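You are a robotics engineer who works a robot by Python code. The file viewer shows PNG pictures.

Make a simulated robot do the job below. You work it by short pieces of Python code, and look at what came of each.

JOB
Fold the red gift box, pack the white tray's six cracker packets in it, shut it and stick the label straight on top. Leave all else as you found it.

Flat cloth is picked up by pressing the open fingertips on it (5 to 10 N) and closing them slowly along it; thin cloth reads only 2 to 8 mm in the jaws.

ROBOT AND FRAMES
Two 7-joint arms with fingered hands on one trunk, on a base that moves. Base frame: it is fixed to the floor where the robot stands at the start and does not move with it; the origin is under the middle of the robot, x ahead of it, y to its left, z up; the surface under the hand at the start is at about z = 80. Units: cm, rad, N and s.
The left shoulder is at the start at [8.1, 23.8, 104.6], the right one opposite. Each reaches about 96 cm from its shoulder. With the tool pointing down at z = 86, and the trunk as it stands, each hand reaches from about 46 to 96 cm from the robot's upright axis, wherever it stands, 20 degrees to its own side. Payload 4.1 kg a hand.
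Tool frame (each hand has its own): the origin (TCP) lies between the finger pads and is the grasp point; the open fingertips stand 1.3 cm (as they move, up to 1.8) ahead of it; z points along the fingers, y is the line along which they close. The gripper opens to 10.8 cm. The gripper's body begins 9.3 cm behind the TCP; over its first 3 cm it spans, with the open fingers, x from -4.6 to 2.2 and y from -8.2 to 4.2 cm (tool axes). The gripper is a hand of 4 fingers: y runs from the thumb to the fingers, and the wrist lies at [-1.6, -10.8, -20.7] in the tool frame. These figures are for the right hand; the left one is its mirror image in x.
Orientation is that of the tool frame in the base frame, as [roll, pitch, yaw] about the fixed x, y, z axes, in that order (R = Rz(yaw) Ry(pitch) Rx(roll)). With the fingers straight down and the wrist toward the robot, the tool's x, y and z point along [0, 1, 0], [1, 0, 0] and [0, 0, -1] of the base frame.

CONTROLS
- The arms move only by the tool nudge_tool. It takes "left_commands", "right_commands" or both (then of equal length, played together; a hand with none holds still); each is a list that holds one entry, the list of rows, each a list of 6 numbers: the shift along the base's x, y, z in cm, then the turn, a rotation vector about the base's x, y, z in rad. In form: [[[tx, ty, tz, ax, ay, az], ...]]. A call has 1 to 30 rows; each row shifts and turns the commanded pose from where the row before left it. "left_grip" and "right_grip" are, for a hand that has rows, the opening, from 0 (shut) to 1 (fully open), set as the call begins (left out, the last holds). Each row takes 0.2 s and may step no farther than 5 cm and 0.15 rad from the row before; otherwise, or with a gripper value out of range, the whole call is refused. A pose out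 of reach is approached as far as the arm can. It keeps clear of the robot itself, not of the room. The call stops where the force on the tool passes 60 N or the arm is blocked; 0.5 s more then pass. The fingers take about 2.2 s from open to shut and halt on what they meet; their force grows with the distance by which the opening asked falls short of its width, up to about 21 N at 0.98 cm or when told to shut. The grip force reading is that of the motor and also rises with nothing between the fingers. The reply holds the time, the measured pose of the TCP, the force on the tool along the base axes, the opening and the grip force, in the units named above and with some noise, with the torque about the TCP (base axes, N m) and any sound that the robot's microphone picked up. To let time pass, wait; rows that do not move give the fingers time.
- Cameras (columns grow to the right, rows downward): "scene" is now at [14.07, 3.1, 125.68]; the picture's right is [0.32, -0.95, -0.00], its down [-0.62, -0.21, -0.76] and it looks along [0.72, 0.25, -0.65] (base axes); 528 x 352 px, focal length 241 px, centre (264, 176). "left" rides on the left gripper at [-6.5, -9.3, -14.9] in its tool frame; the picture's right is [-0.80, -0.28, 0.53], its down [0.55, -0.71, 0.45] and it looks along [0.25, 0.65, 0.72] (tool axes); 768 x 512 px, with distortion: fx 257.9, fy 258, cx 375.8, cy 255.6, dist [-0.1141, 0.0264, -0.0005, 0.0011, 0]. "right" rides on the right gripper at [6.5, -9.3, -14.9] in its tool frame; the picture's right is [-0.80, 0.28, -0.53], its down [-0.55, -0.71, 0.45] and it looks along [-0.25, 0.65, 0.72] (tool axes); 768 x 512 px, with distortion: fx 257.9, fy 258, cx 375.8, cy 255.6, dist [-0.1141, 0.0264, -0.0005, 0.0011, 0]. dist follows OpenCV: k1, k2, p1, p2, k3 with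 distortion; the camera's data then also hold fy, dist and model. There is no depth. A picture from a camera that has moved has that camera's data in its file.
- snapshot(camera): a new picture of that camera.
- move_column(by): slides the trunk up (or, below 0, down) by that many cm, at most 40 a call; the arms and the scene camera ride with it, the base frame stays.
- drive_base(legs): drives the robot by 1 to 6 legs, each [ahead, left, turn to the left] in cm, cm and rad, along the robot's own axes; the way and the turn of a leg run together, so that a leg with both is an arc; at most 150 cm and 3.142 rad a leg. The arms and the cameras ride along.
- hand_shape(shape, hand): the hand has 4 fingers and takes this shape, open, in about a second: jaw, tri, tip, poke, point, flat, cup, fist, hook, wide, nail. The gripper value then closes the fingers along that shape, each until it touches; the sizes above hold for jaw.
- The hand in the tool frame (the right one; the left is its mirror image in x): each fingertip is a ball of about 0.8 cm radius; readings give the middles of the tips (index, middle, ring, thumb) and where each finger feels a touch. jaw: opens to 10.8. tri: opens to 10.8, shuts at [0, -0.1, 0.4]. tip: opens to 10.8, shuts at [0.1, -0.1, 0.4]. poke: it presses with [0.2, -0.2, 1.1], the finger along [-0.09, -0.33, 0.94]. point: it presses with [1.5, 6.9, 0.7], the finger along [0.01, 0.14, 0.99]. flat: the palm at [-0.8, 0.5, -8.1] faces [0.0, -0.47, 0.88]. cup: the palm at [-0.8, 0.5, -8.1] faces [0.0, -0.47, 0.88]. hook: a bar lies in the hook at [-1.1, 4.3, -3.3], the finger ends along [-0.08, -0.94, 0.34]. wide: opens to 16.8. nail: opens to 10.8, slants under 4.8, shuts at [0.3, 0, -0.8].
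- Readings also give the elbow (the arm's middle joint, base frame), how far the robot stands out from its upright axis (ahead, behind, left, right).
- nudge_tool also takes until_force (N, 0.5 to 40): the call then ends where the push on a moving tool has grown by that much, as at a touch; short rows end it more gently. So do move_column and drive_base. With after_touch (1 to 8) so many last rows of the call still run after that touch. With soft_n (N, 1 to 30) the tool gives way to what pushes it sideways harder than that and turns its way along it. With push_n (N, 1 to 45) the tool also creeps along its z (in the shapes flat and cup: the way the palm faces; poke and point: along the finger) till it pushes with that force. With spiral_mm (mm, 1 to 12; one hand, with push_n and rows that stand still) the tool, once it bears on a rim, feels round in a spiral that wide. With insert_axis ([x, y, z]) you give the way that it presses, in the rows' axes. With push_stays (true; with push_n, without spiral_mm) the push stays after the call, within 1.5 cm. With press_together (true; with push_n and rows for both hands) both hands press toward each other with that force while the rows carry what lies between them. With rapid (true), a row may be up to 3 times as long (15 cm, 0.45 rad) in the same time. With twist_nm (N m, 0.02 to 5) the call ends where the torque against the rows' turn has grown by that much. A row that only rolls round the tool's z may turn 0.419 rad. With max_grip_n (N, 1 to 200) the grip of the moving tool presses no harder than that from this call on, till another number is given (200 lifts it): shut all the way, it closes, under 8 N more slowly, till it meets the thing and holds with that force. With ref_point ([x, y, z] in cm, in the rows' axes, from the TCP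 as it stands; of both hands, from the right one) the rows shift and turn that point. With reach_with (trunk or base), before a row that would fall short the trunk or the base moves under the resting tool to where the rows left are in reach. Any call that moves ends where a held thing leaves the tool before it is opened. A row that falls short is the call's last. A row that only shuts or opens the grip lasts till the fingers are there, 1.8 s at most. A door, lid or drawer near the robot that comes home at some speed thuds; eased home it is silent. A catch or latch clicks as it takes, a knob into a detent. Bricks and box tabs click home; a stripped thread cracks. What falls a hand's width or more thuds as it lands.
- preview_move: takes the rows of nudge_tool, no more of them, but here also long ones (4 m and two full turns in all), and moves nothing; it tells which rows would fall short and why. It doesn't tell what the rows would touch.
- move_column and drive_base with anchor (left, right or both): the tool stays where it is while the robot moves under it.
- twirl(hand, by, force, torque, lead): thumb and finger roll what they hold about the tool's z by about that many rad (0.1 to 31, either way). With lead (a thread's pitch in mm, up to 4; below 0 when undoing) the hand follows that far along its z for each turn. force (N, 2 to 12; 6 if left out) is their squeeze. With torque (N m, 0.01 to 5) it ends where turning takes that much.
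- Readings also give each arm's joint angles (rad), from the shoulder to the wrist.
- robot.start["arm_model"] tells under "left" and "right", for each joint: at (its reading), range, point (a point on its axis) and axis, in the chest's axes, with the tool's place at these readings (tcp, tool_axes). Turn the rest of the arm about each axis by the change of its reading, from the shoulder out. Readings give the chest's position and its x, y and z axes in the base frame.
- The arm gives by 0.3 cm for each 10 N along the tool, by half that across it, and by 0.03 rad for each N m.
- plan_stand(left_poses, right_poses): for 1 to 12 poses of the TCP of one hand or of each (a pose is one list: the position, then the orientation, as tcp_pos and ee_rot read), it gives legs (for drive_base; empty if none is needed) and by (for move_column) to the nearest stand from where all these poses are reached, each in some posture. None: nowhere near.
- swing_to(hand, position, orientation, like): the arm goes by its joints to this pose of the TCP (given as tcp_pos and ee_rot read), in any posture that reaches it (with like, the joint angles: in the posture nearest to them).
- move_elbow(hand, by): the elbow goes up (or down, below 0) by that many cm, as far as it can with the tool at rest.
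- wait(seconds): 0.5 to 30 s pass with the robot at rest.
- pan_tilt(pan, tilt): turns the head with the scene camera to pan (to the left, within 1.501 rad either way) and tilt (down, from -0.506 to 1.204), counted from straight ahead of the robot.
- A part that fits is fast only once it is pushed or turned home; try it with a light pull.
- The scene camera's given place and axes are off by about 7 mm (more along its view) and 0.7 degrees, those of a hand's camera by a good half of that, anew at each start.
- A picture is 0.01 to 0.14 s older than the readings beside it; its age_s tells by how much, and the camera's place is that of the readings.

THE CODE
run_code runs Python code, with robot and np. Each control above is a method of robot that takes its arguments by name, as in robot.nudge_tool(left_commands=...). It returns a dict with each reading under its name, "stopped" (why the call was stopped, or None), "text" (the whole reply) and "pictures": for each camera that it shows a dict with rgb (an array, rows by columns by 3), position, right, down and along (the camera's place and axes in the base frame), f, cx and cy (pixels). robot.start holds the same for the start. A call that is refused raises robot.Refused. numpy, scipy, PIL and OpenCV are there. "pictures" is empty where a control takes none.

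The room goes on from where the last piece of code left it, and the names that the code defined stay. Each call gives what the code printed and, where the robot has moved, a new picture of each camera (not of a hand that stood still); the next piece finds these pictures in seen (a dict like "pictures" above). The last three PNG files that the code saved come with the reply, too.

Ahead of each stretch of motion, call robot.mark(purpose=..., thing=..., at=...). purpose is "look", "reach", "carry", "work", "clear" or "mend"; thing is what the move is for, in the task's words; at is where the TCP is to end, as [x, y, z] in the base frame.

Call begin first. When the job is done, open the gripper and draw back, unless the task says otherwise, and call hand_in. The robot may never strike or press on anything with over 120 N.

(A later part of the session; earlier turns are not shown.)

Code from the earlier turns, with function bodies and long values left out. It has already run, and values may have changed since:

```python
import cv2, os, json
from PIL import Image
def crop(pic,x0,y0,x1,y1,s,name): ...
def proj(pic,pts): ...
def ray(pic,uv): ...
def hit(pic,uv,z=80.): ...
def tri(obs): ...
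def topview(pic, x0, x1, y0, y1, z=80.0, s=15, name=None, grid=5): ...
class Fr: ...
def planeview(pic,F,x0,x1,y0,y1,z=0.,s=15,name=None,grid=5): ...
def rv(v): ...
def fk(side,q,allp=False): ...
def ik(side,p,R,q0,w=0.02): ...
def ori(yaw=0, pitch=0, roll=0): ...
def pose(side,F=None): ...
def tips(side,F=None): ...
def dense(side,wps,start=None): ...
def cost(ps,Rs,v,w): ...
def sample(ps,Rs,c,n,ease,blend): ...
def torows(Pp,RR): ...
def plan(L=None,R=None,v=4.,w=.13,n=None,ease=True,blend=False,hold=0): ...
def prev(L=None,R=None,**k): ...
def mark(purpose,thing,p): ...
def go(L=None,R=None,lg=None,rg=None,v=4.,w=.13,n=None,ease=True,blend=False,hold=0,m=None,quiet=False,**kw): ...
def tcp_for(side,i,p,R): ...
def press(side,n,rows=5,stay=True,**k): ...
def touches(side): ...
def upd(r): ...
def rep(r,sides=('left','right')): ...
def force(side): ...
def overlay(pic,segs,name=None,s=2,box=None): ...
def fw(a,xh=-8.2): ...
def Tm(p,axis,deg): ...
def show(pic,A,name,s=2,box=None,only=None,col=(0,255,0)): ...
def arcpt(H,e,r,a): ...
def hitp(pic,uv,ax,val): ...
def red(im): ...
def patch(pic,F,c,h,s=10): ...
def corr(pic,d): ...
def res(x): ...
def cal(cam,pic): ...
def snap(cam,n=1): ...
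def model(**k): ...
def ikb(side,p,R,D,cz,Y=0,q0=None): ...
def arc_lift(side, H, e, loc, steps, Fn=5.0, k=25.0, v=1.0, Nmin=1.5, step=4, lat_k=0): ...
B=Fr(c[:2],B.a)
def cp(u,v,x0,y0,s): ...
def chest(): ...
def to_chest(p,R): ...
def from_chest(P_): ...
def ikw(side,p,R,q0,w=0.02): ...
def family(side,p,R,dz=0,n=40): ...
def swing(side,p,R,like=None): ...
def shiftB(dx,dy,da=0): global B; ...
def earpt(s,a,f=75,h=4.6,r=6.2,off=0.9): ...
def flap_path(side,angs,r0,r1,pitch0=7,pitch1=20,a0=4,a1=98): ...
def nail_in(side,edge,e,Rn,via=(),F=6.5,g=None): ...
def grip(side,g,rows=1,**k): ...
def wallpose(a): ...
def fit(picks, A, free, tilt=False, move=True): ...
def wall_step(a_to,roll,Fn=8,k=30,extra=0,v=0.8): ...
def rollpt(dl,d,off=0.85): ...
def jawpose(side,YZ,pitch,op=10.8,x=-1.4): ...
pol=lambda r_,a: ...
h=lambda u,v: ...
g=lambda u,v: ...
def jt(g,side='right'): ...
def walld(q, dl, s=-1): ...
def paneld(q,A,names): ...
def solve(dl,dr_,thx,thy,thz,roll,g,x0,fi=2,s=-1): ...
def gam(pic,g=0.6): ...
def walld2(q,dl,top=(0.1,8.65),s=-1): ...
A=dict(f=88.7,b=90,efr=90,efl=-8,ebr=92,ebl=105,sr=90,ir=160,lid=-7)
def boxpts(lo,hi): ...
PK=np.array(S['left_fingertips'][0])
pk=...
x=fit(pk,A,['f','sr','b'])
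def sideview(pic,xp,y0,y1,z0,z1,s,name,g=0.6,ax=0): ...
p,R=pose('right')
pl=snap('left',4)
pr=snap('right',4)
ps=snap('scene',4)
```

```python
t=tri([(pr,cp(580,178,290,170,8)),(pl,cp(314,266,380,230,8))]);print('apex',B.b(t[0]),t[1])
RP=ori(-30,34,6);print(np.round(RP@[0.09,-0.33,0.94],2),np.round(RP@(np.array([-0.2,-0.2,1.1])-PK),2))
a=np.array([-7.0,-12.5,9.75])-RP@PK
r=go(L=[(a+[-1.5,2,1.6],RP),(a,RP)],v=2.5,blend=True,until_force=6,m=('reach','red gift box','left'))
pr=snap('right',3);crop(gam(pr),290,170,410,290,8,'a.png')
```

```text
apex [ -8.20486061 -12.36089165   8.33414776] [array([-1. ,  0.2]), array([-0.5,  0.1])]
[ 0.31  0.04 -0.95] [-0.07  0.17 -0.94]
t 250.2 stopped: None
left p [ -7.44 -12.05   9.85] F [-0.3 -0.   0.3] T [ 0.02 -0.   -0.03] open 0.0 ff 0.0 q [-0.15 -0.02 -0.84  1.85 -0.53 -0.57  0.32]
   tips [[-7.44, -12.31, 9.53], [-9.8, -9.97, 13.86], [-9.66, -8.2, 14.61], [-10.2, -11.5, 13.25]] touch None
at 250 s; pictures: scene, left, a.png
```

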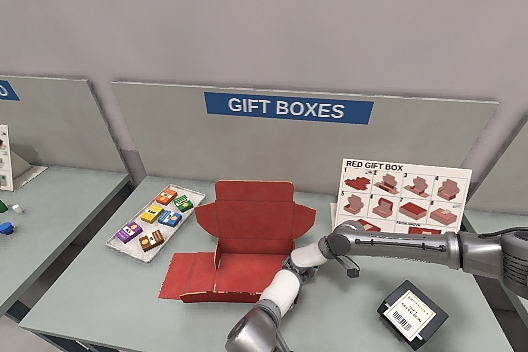

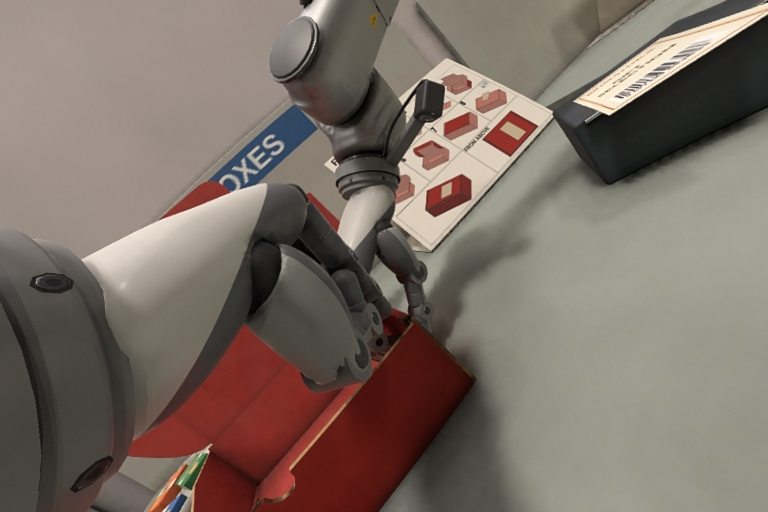

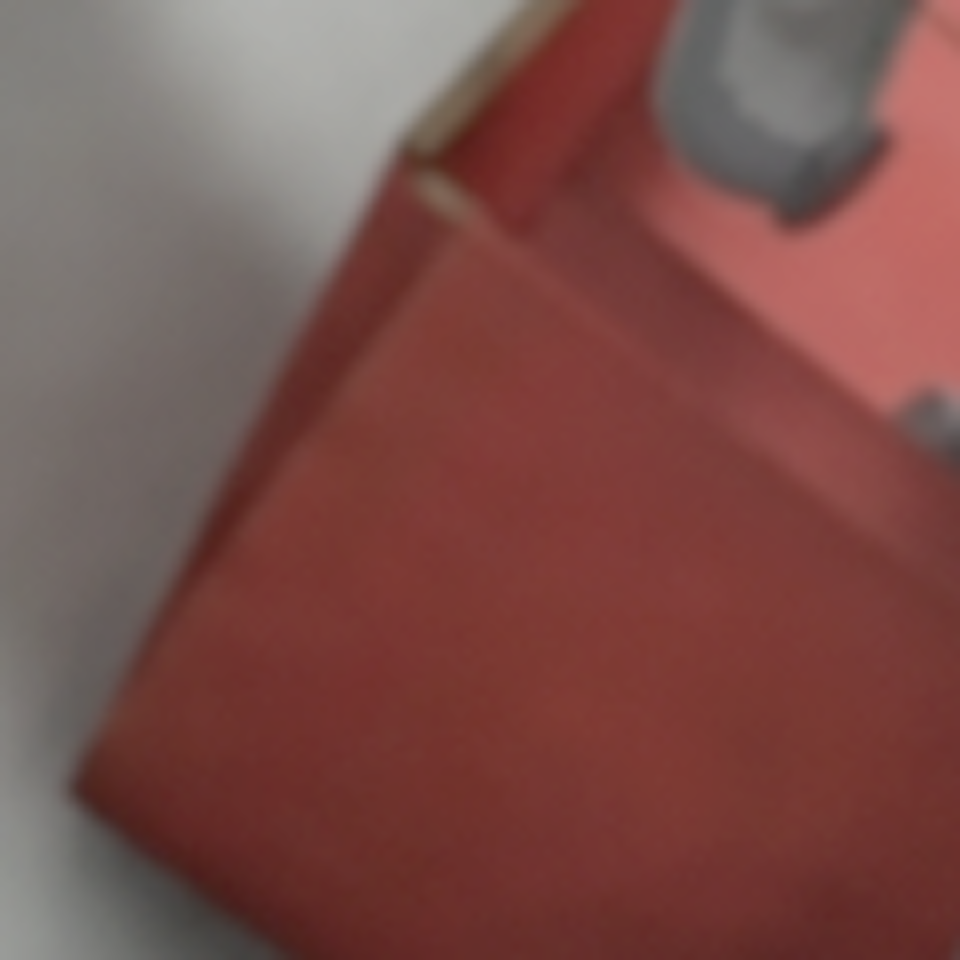

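```python
p,R=pose('left')
r=go(L=[(p+[0.35,-0.3,-0.1],None),(p+[0.6,-0.3,-1.7],None)],v=0.18,ease=False,until_force=32,m=('work','red gift box','left'))
rep(r,('right',))
pl=snap('left',4);pr=snap('right',4)
crop(gam(pr),290,170,410,290,8,'a.png');sideview(pl,-8.2,-16,-10,6,11,130,'b.png')
```

```text
t 253.1 stopped: None
left p [ -6.83 -12.29   9.15] F [-4.9  1.5 19.3] T [-0.04 -0.07  0.05] open 0.0 ff 0.1 q [-0.12 -0.   -0.84  1.8  -0.58 -0.53  0.4 ]
   tips [[-6.53, -12.62, 8.93], [-9.23, -10.17, 13.12], [-9.09, -8.39, 13.85], [-9.62, -11.7, 12.52]] touch [[-6.36, -12.66, 8.52], None, None, None]
t 253.1 stopped: None
right p [ -2.12 -13.74   2.5 ] F [ 1.8 -3.8 11.9] T [ 0.07  0.07 -0.01] open 2.03 ff 19.9 q [ 0.9   0.85 -1.42  1.73  1.71 -0.58 -0.89]
   tips [[-3.19, -11.91, 2.47], [-1.39, -11.75, 2.49], [0.41, -11.82, 2.85], [-2.32, -14.0, 2.48]] touch [[-3.18, -12.45, 2.39], [-1.5, -12.49, 2.41], [0.36, -12.46, 2.85], [-2.39, -13.35, 2.51]]
at 253 s; pictures: scene, left, a.png, b.png
```

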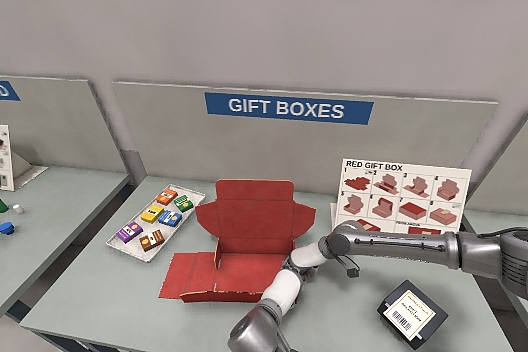

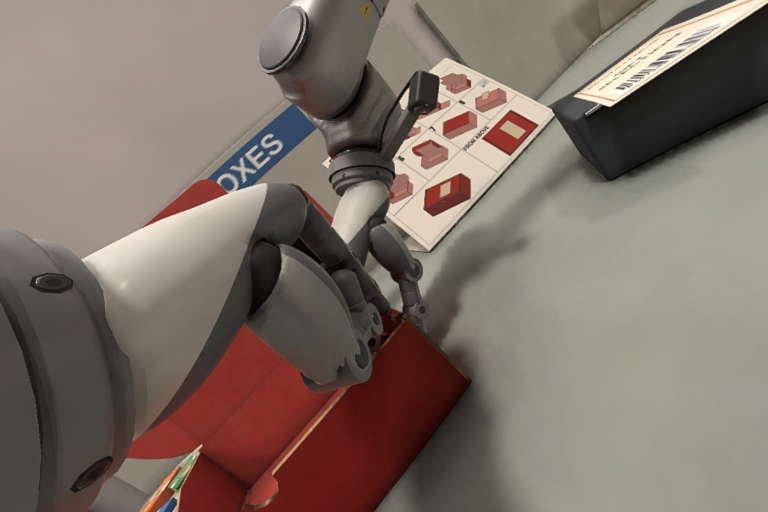

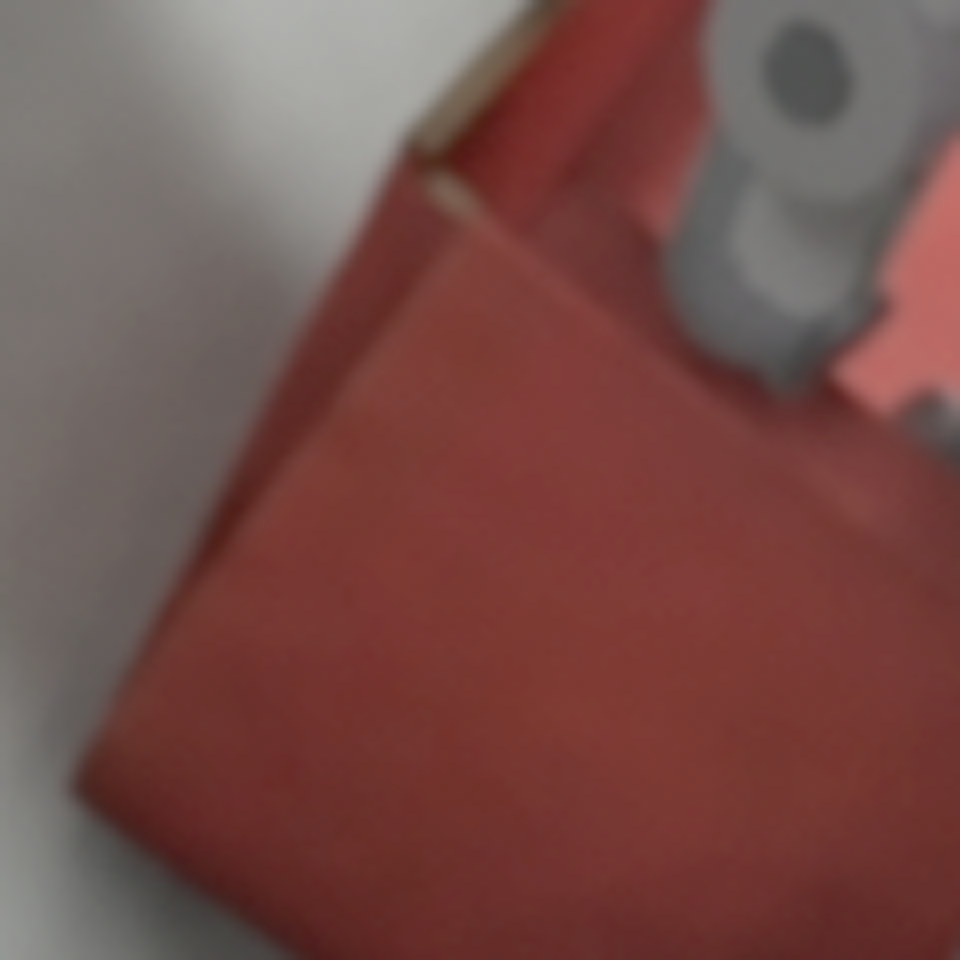

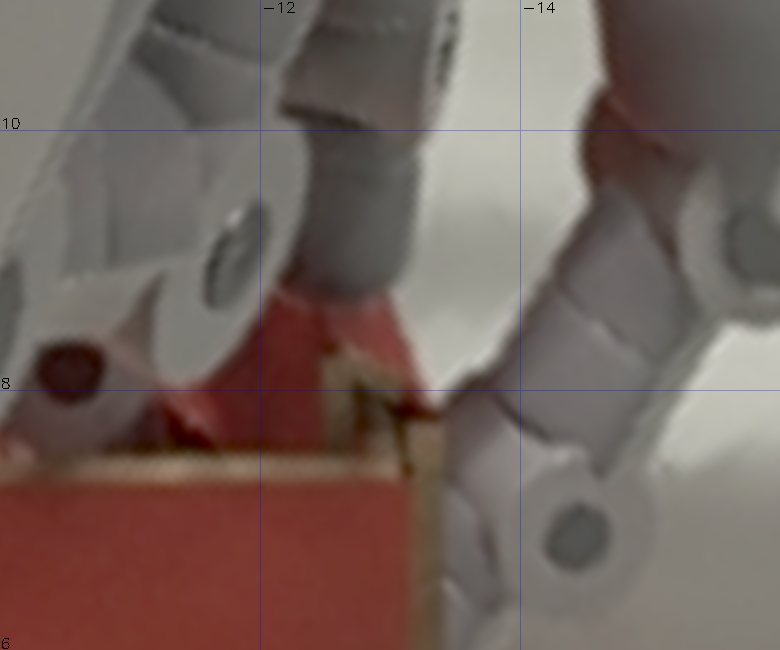

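```python
mark('work','red gift box',pose('left')[0]+[0,0,-0.4])
d=B.R@np.array([0.02,0,-0.13])
r=upd(robot.nudge_tool(left_commands=[[list(d)+[0,0,0]]*8+[[0.]*6]*2]));rep(r)
pl=snap('left',4);pr=snap('right',4)
crop(gam(pr),290,170,410,290,8,'a.png');sideview(pl,-8.2,-16,-10,6,11,130,'b.png')
```

```text
t 255.6 stopped: None
left p [ -6.73 -12.46   7.67] F [ 0.8 -6.9  2.8] T [-0.14 -0.16  0.04] open 0.0 ff 0.1 q [-0.13 -0.02 -0.83  1.76 -0.59 -0.49  0.41]
   tips [[-6.97, -13.11, 7.4], [-9.1, -10.34, 11.65], [-8.96, -8.57, 12.39], [-9.5, -11.87, 11.06]] touch [[-6.91, -12.71, 7.36], [-4.45, -12.25, 12.1], None, None]
right p [ -2.22 -13.48   2.53] F [-0.7  4.1 12.6] T [ 0.09  0.05 -0.08] open 2.06 ff 19.7 q [ 0.9   0.84 -1.42  1.73  1.71 -0.58 -0.89]
   tips [[-3.31, -11.46, 2.44], [-1.5, -11.38, 2.48], [0.32, -11.56, 2.89], [-2.48, -13.52, 2.65]] touch [[-3.3, -12.0, 2.51], [-1.41, -11.89, 2.43], [0.3, -12.05, 2.83], [-2.55, -12.81, 2.57]]
at 256 s; pictures: scene, left, a.png, b.png
```

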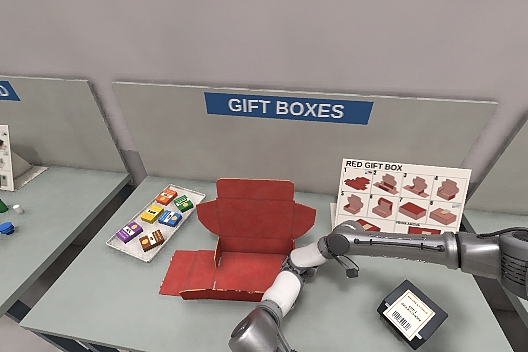

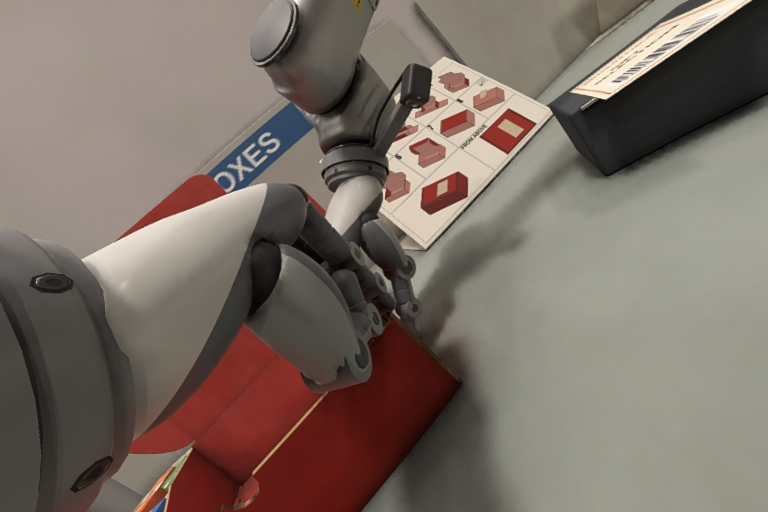

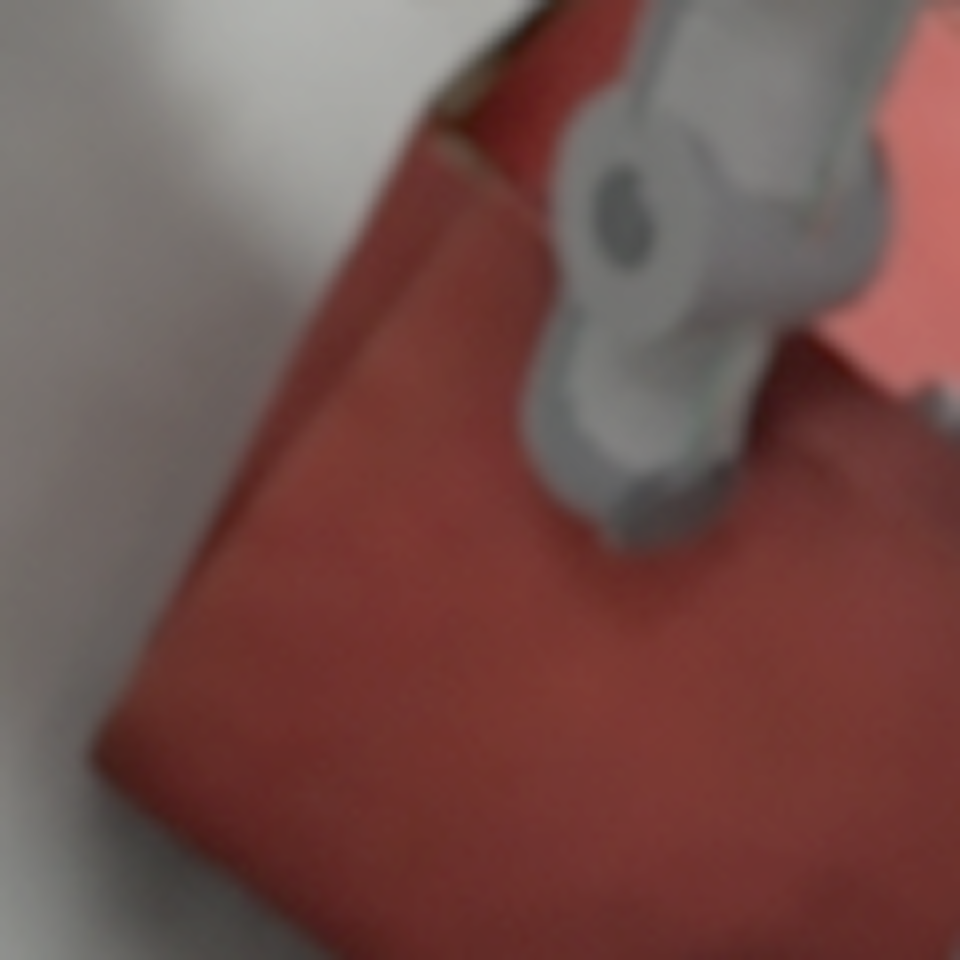

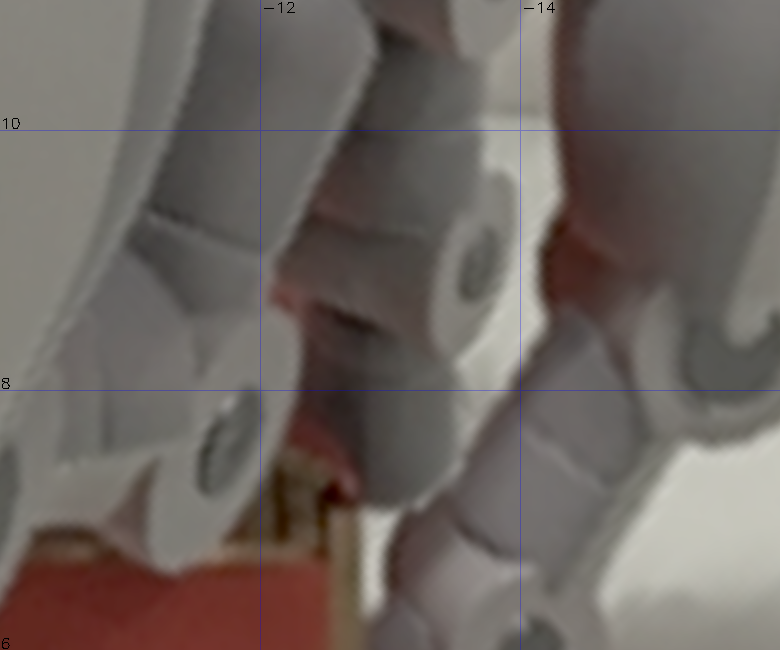

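```python
p,R=pose('left');t0=tips('left')[0]
wp=[(p+np.array(q_)-t0,None) for q_ in ([-7.6,-14.2,7.6],[-10.2,-14.3,7.4],[-11.0,-13.2,7.1],[-10.8,-11.7,6.9])]
r=go(L=wp,v=1.2,blend=True,m=('mend','red gift box','left'));rep(r,('right',))
pl=snap('left',4);pr=snap('right',4)
crop(gam(pr),260,150,410,300,6,'a.png');crop(gam(pl),370,270,520,420,6,'b.png')
```

```text
t 257.7 stopped: None
left p [-10.36 -10.75   6.69] F [0.2 0.5 0.2] T [ 0.04 -0.02 -0.01] open 0.0 ff 0.0 q [-0.21  0.06 -0.87  1.81 -0.69 -0.47  0.51]
   tips [[-10.23, -10.97, 6.47], [-12.81, -8.68, 10.87], [-12.57, -6.89, 11.44], [-13.11, -10.18, 10.09]] touch None
t 257.7 stopped: None
right p [ -2.21 -13.44   2.53] F [-2.   3.9 10. ] T [ 0.15  0.06 -0.07] open 1.86 ff 17.2 q [ 0.9   0.84 -1.42  1.73  1.7  -0.57 -0.88]
   tips [[-3.35, -11.26, 2.45], [-1.49, -11.34, 2.47], [0.34, -11.6, 2.91], [-2.6, -13.51, 2.6]] touch [[-3.32, -11.78, 2.45], [-1.5, -11.98, 2.44], [0.3, -12.24, 2.85], [-2.44, -12.82, 2.6]]
at 258 s; pictures: scene, left, a.png, b.png
```

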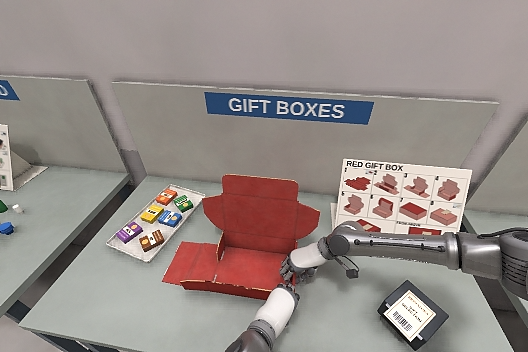

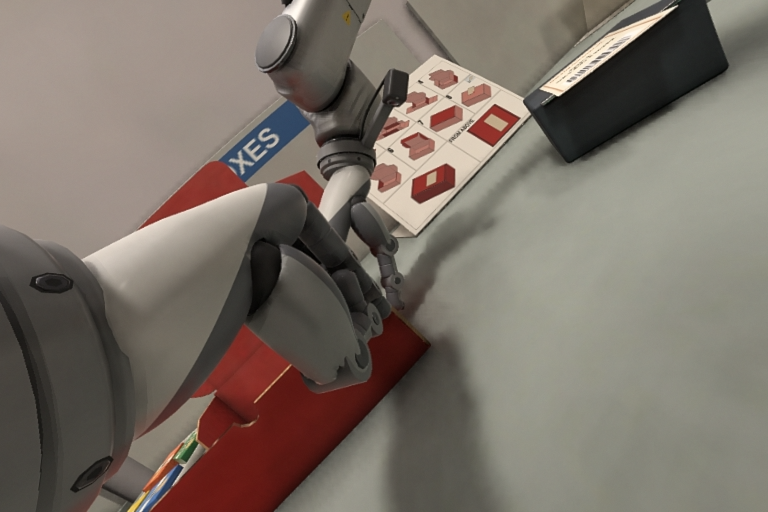

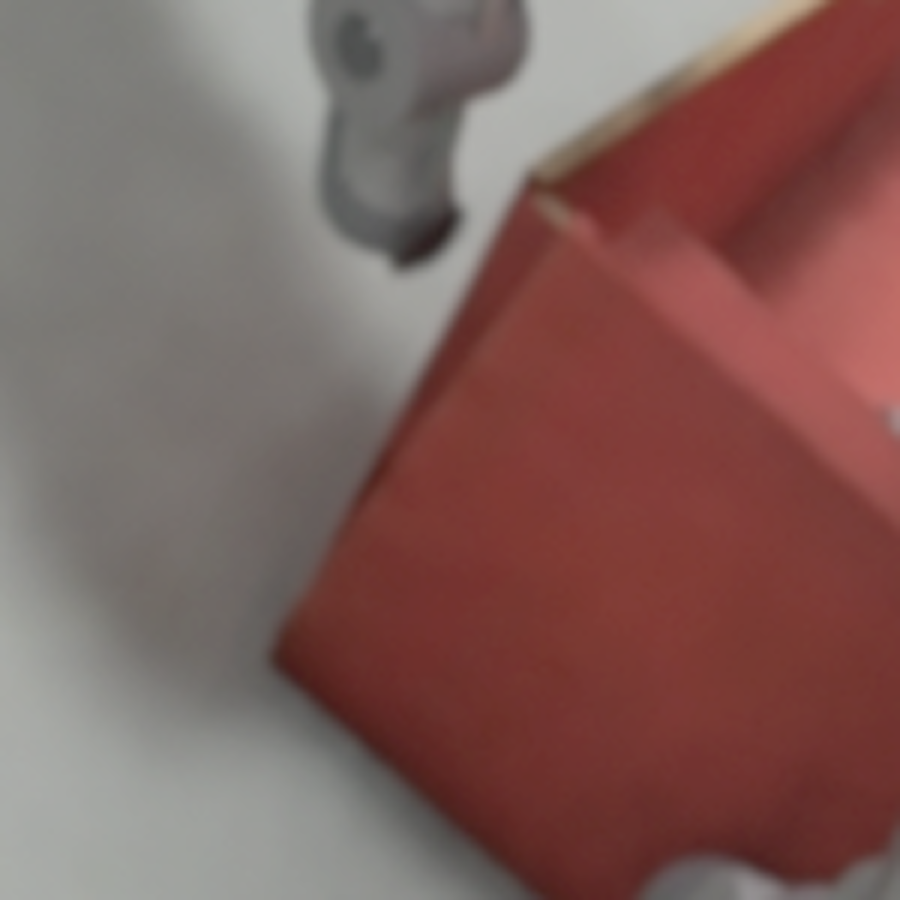

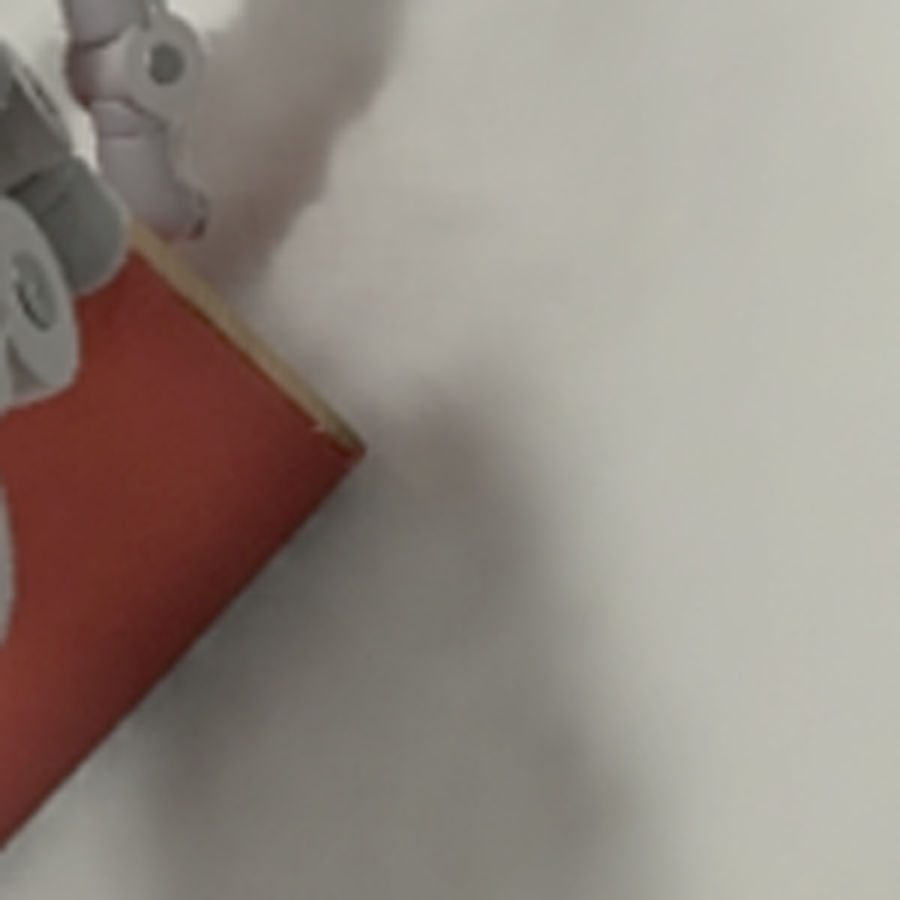

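```python
ps=snap('scene',4)
crop(gam(pr),290,100,600,420,3,'a.png');crop(ps,140,160,330,320,5,'c.png')
CMD={'right':(B.w([-2.26,-13.6,1.93]),B.R@pose('right')[1])}
_dense=dense
def dense(side,wps,start=None):
    if start is None and side in CMD: start=(B.b(CMD[side][0]),B.R.T@CMD[side][1])
    return _dense(side,wps,start)
def cmd(side): return (B.b(CMD[side][0]),B.R.T@CMD[side][1]) if side in CMD else pose(side)
_go=go
def go(L=None,R=None,**k):
    ends={}
    for s,w_ in (('left',L),('right',R)):
        if w_ is not None:
            ps_,Rs_=dense(s,w_);ends[s]=(B.w(ps_[-1]),B.R@Rs_[-1])
    r=_go(L=L,R=R,**k)
    for s in ends:
        if r['stopped'] or 'push_n' in k or 'soft_n' in k or 'short' in r['text']: CMD.pop(s,None)
        else: CMD[s]=ends[s]
    return r
_press=press
def press(side,*a,**k): CMD.pop(side,None);return _press(side,*a,**k)
```

```text
at 258 s; pictures: a.png, c.png
```

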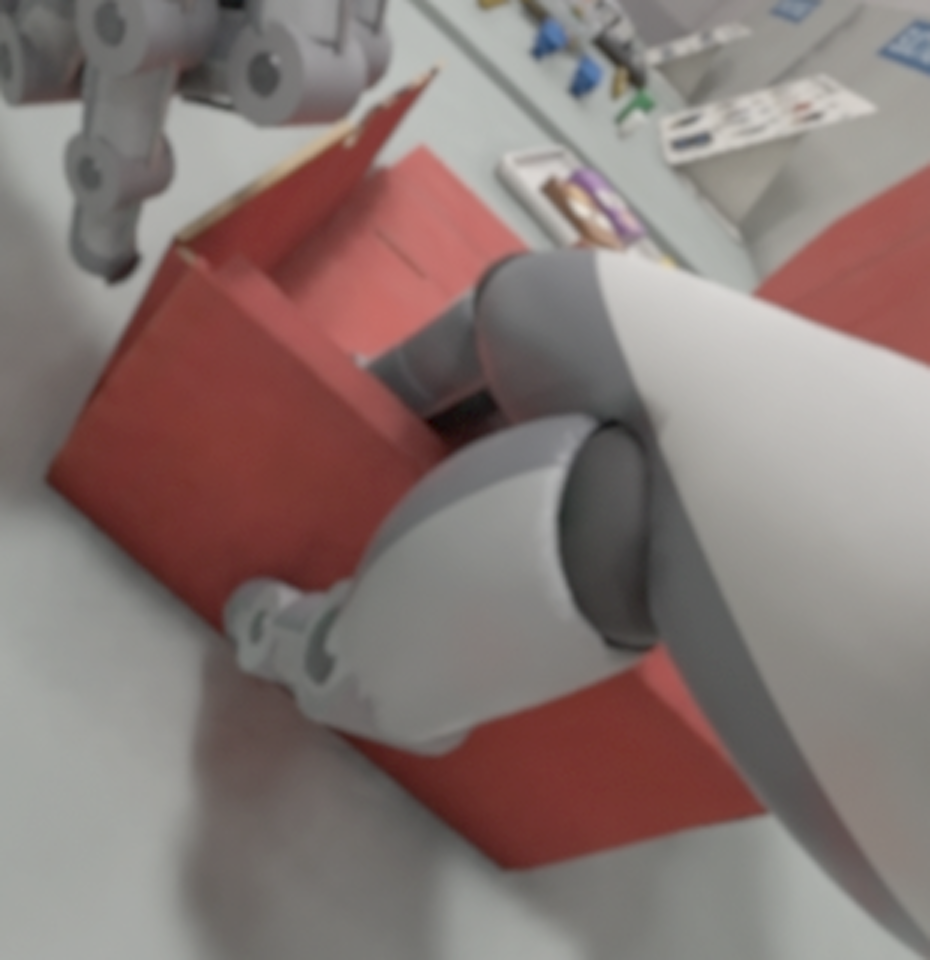

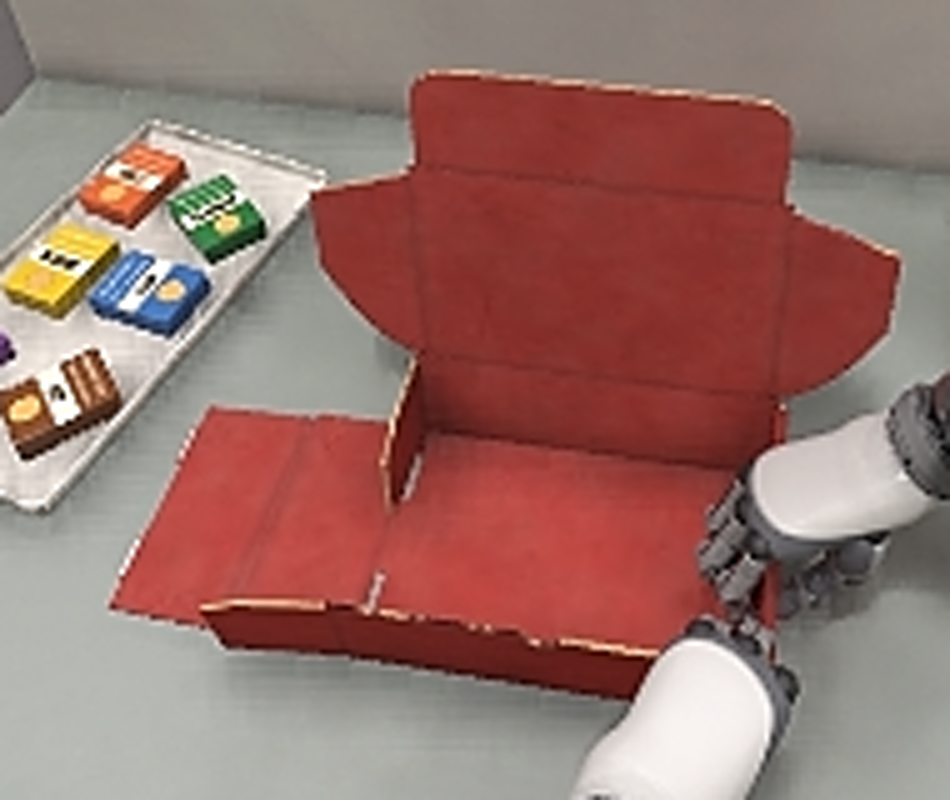

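```python
pk=[(pr,cp(275,655,260,150,6),'sr',0),(pr,cp(570,228,260,150,6),'sr',1),(pr,cp(535,180,260,150,6),'front',1),(pr,cp(507,870,290,100,3),'sr',3),
(pl,cp(364,452,370,270,6),'sr',0),
(ps,cp(108,606,140,160,5),'il',1),(ps,cp(210,408,140,160,5),'il',2),(ps,cp(312,192,140,160,5),'dl',4),(ps,cp(901,259,140,160,5),'dr',4),(ps,cp(548,648,140,160,5),'front',3)]
x=fit(pk,A,['f','sr','b'])
shiftB(x[0],x[1],np.degrees(x[2]));A['f']=x[6];A['sr']=x[7];A['b']=x[8]
print(np.degrees(B.a),np.round(tips('right'),2),touches('right'),np.round(pose('right')[0],2),np.round(pose('right')[1],2),np.round(tips('left')[0],2),cmd('right')[0])
show(ps,A,'c.png',5,(140,160,330,320))
```

```text
shift [ 1.44 -0.04] turn -6.89 z -0.00 tilt [ 0. -0.] {'f': np.float64(84.8), 'sr': np.float64(88.9), 'b': np.float64(83.4)}
[[-1.5, 0.0], [0.0, 0.1], [0.5, -1.2], [-0.1, 0.2], [-1.6, -1.9], [0.2, 0.4], [-0.2, 0.1], [-0.5, -0.0], [0.7, -0.3], [-0.8, -1.1]]
7.452576981330233 [[ -3.41 -11.71   2.45]
 [ -1.55 -11.57   2.47]
 [  0.29 -11.61   2.91]
 [ -2.39 -13.85   2.6 ]] [[-3.32, -12.22, 2.45], [-1.49, -12.2, 2.44], [0.33, -12.24, 2.85], [-2.32, -13.15, 2.6]] [ -2.02 -13.74   2.53] [[-0.98 -0.2  -0.02]
 [-0.2   0.97  0.1 ]
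 [ 0.    0.11 -0.99]] [-10.27 -12.25   6.47] [ -2.04756787 -13.90375864   1.93      ]
at 258 s; pictures: c.png
```

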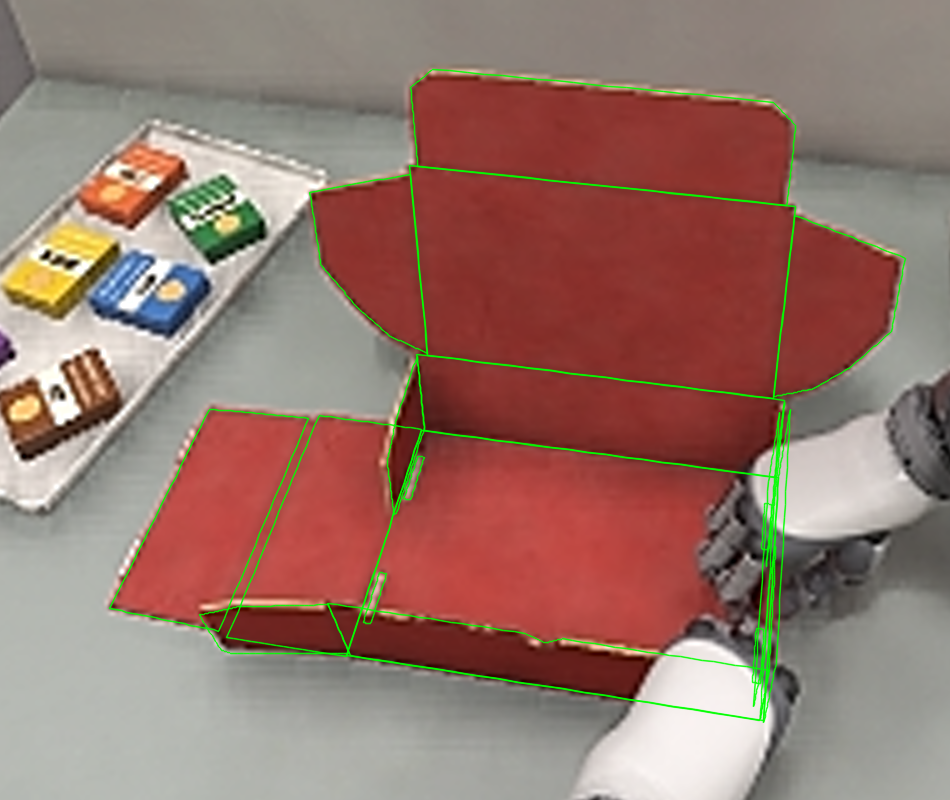

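```python
p,R=pose('left')
r=go(L=[(p+[0.4,0.15,0.3],None),(p+[2.0,0.15,0.3],None)],v=0.25,ease=False,until_force=12,m=('work','red gift box','left'));rep(r,('right',))
pr=snap('right',4);crop(gam(pr),280,150,430,300,6,'a.png')
```

```text
t 260.0 stopped: None
left p [ -8.63 -11.95   6.98] F [-5.8 -1.6  1.1] T [-0.02 -0.02 -0.01] open 0.0 ff 0.1 q [-0.15  0.05 -0.86  1.79 -0.65 -0.49  0.5 ]
   tips [[-9.08, -12.05, 6.56], [-11.32, -10.2, 11.16], [-11.29, -8.39, 11.73], [-11.43, -11.73, 10.38]] touch [[-8.31, -11.84, 6.96], None, None, None]
t 260.0 stopped: None
right p [ -2.04 -13.75   2.47] F [ 1.4  2.4 10.1] T [ 0.11  0.09 -0.12] open 1.72 ff 15.2 q [ 0.9   0.84 -1.42  1.73  1.7  -0.57 -0.88]
   tips [[-3.47, -11.82, 2.34], [-1.57, -11.59, 2.42], [0.27, -11.63, 2.86], [-2.41, -13.87, 2.54]] touch [[-3.28, -12.32, 2.33], [-1.5, -12.33, 2.38], [0.28, -12.28, 2.73], [-2.36, -13.14, 2.42]]
at 260 s; pictures: scene, left, a.png
```

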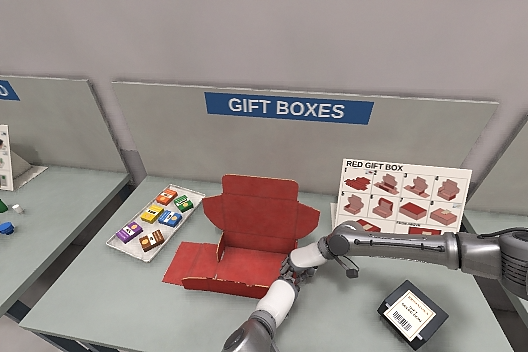

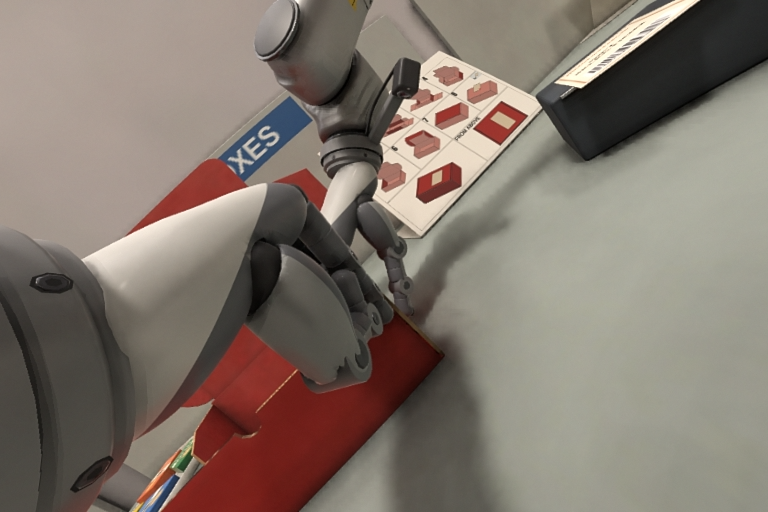

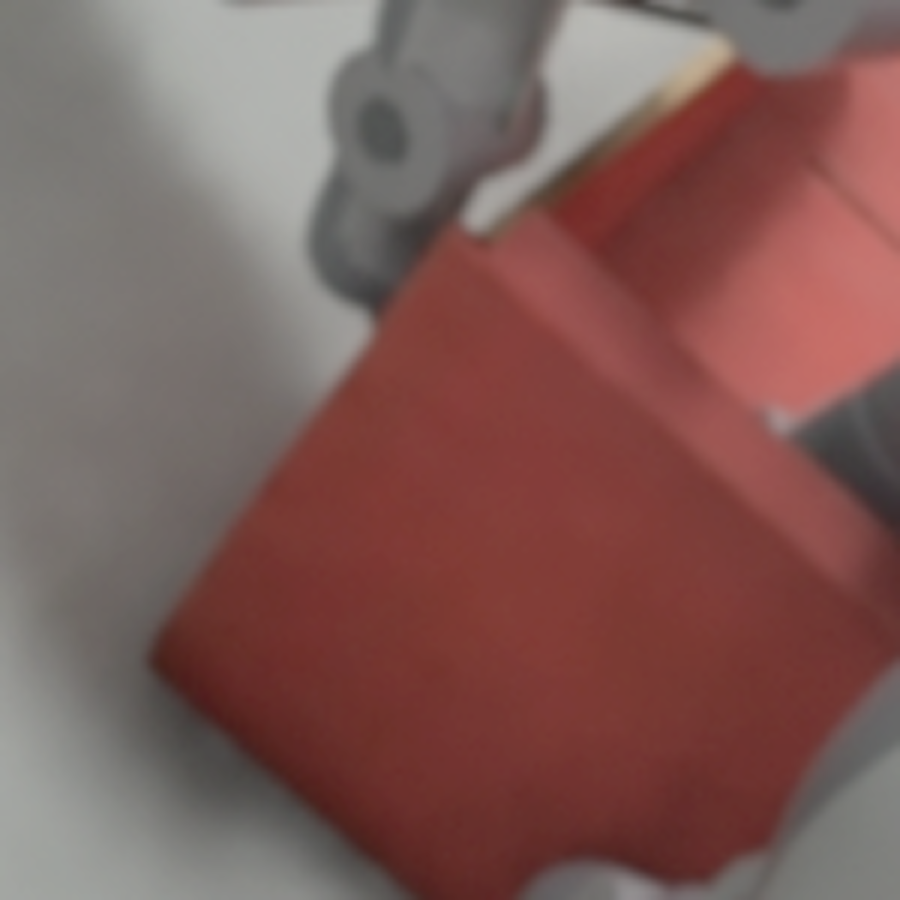

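```python
p,R=cmd('left');RE=ori(-90,3,12)
r=go(L=[(p+[-2.2,0.3,1.0],None),(np.array([-11,-6,12.5]),ori(-45,26,8)),(np.array([-4,7,13.5]),ori(-78,9,11)),(np.array([1.0,12.5,12.]),RE)],v=3.5,blend=True,m=('reach','red gift box','left'))
r=upd(robot.hand_shape(shape='tip',hand='left'));rep(r)
ps=snap('scene',3);pl=snap('left',3);pr=snap('right',3)
A['f']=90;A['ebl']=90
show(pl,A,'b.png',2,(150,0,700,512));show(ps,A,'c.png',5,(140,160,330,320));crop(gam(pr),280,150,430,300,6,'a.png')
```

```text
t 263.8 stopped: None
left p [ 0.9  12.37 11.94] F [ 0.2  0.5 -0.7] T [0.03 0.01 0.01] open 0.0 ff 0.1 q [ 1.2   0.98 -1.59  1.79  1.92 -0.49 -1.11]
   tips [[0.68, 12.32, 11.67], [0.77, 13.01, 17.17], [2.3, 13.41, 18.21], [-0.55, 12.88, 16.07]] touch None
t 264.7 stopped: None
left p [ 0.89 12.38 11.94] F [-0.9  0.2  1.3] T [-0.01 -0.02 -0.04] open 10.38 ff 0.1 q [ 1.2   0.98 -1.59  1.79  1.92 -0.49 -1.11]
   tips [[1.0, 6.53, 11.88], [0.75, 13.02, 17.17], [2.28, 13.43, 18.21], [1.71, 18.13, 11.5]] touch None
right p [ -1.97 -13.8    2.41] F [0.2 0.6 8.9] T [ 0.11  0.05 -0.12] open 1.84 ff 15.9 q [ 0.91  0.85 -1.44  1.74  1.7  -0.56 -0.88]
   tips [[-3.32, -11.91, 2.26], [-1.44, -11.71, 2.32], [0.35, -11.68, 2.8], [-2.22, -13.9, 2.4]] touch [[-3.27, -12.41, 2.27], [-1.46, -12.35, 2.37], [0.34, -12.25, 2.73], [-2.21, -13.36, 2.32]]
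at 265 s; pictures: scene, left, b.png, c.png, a.png
```

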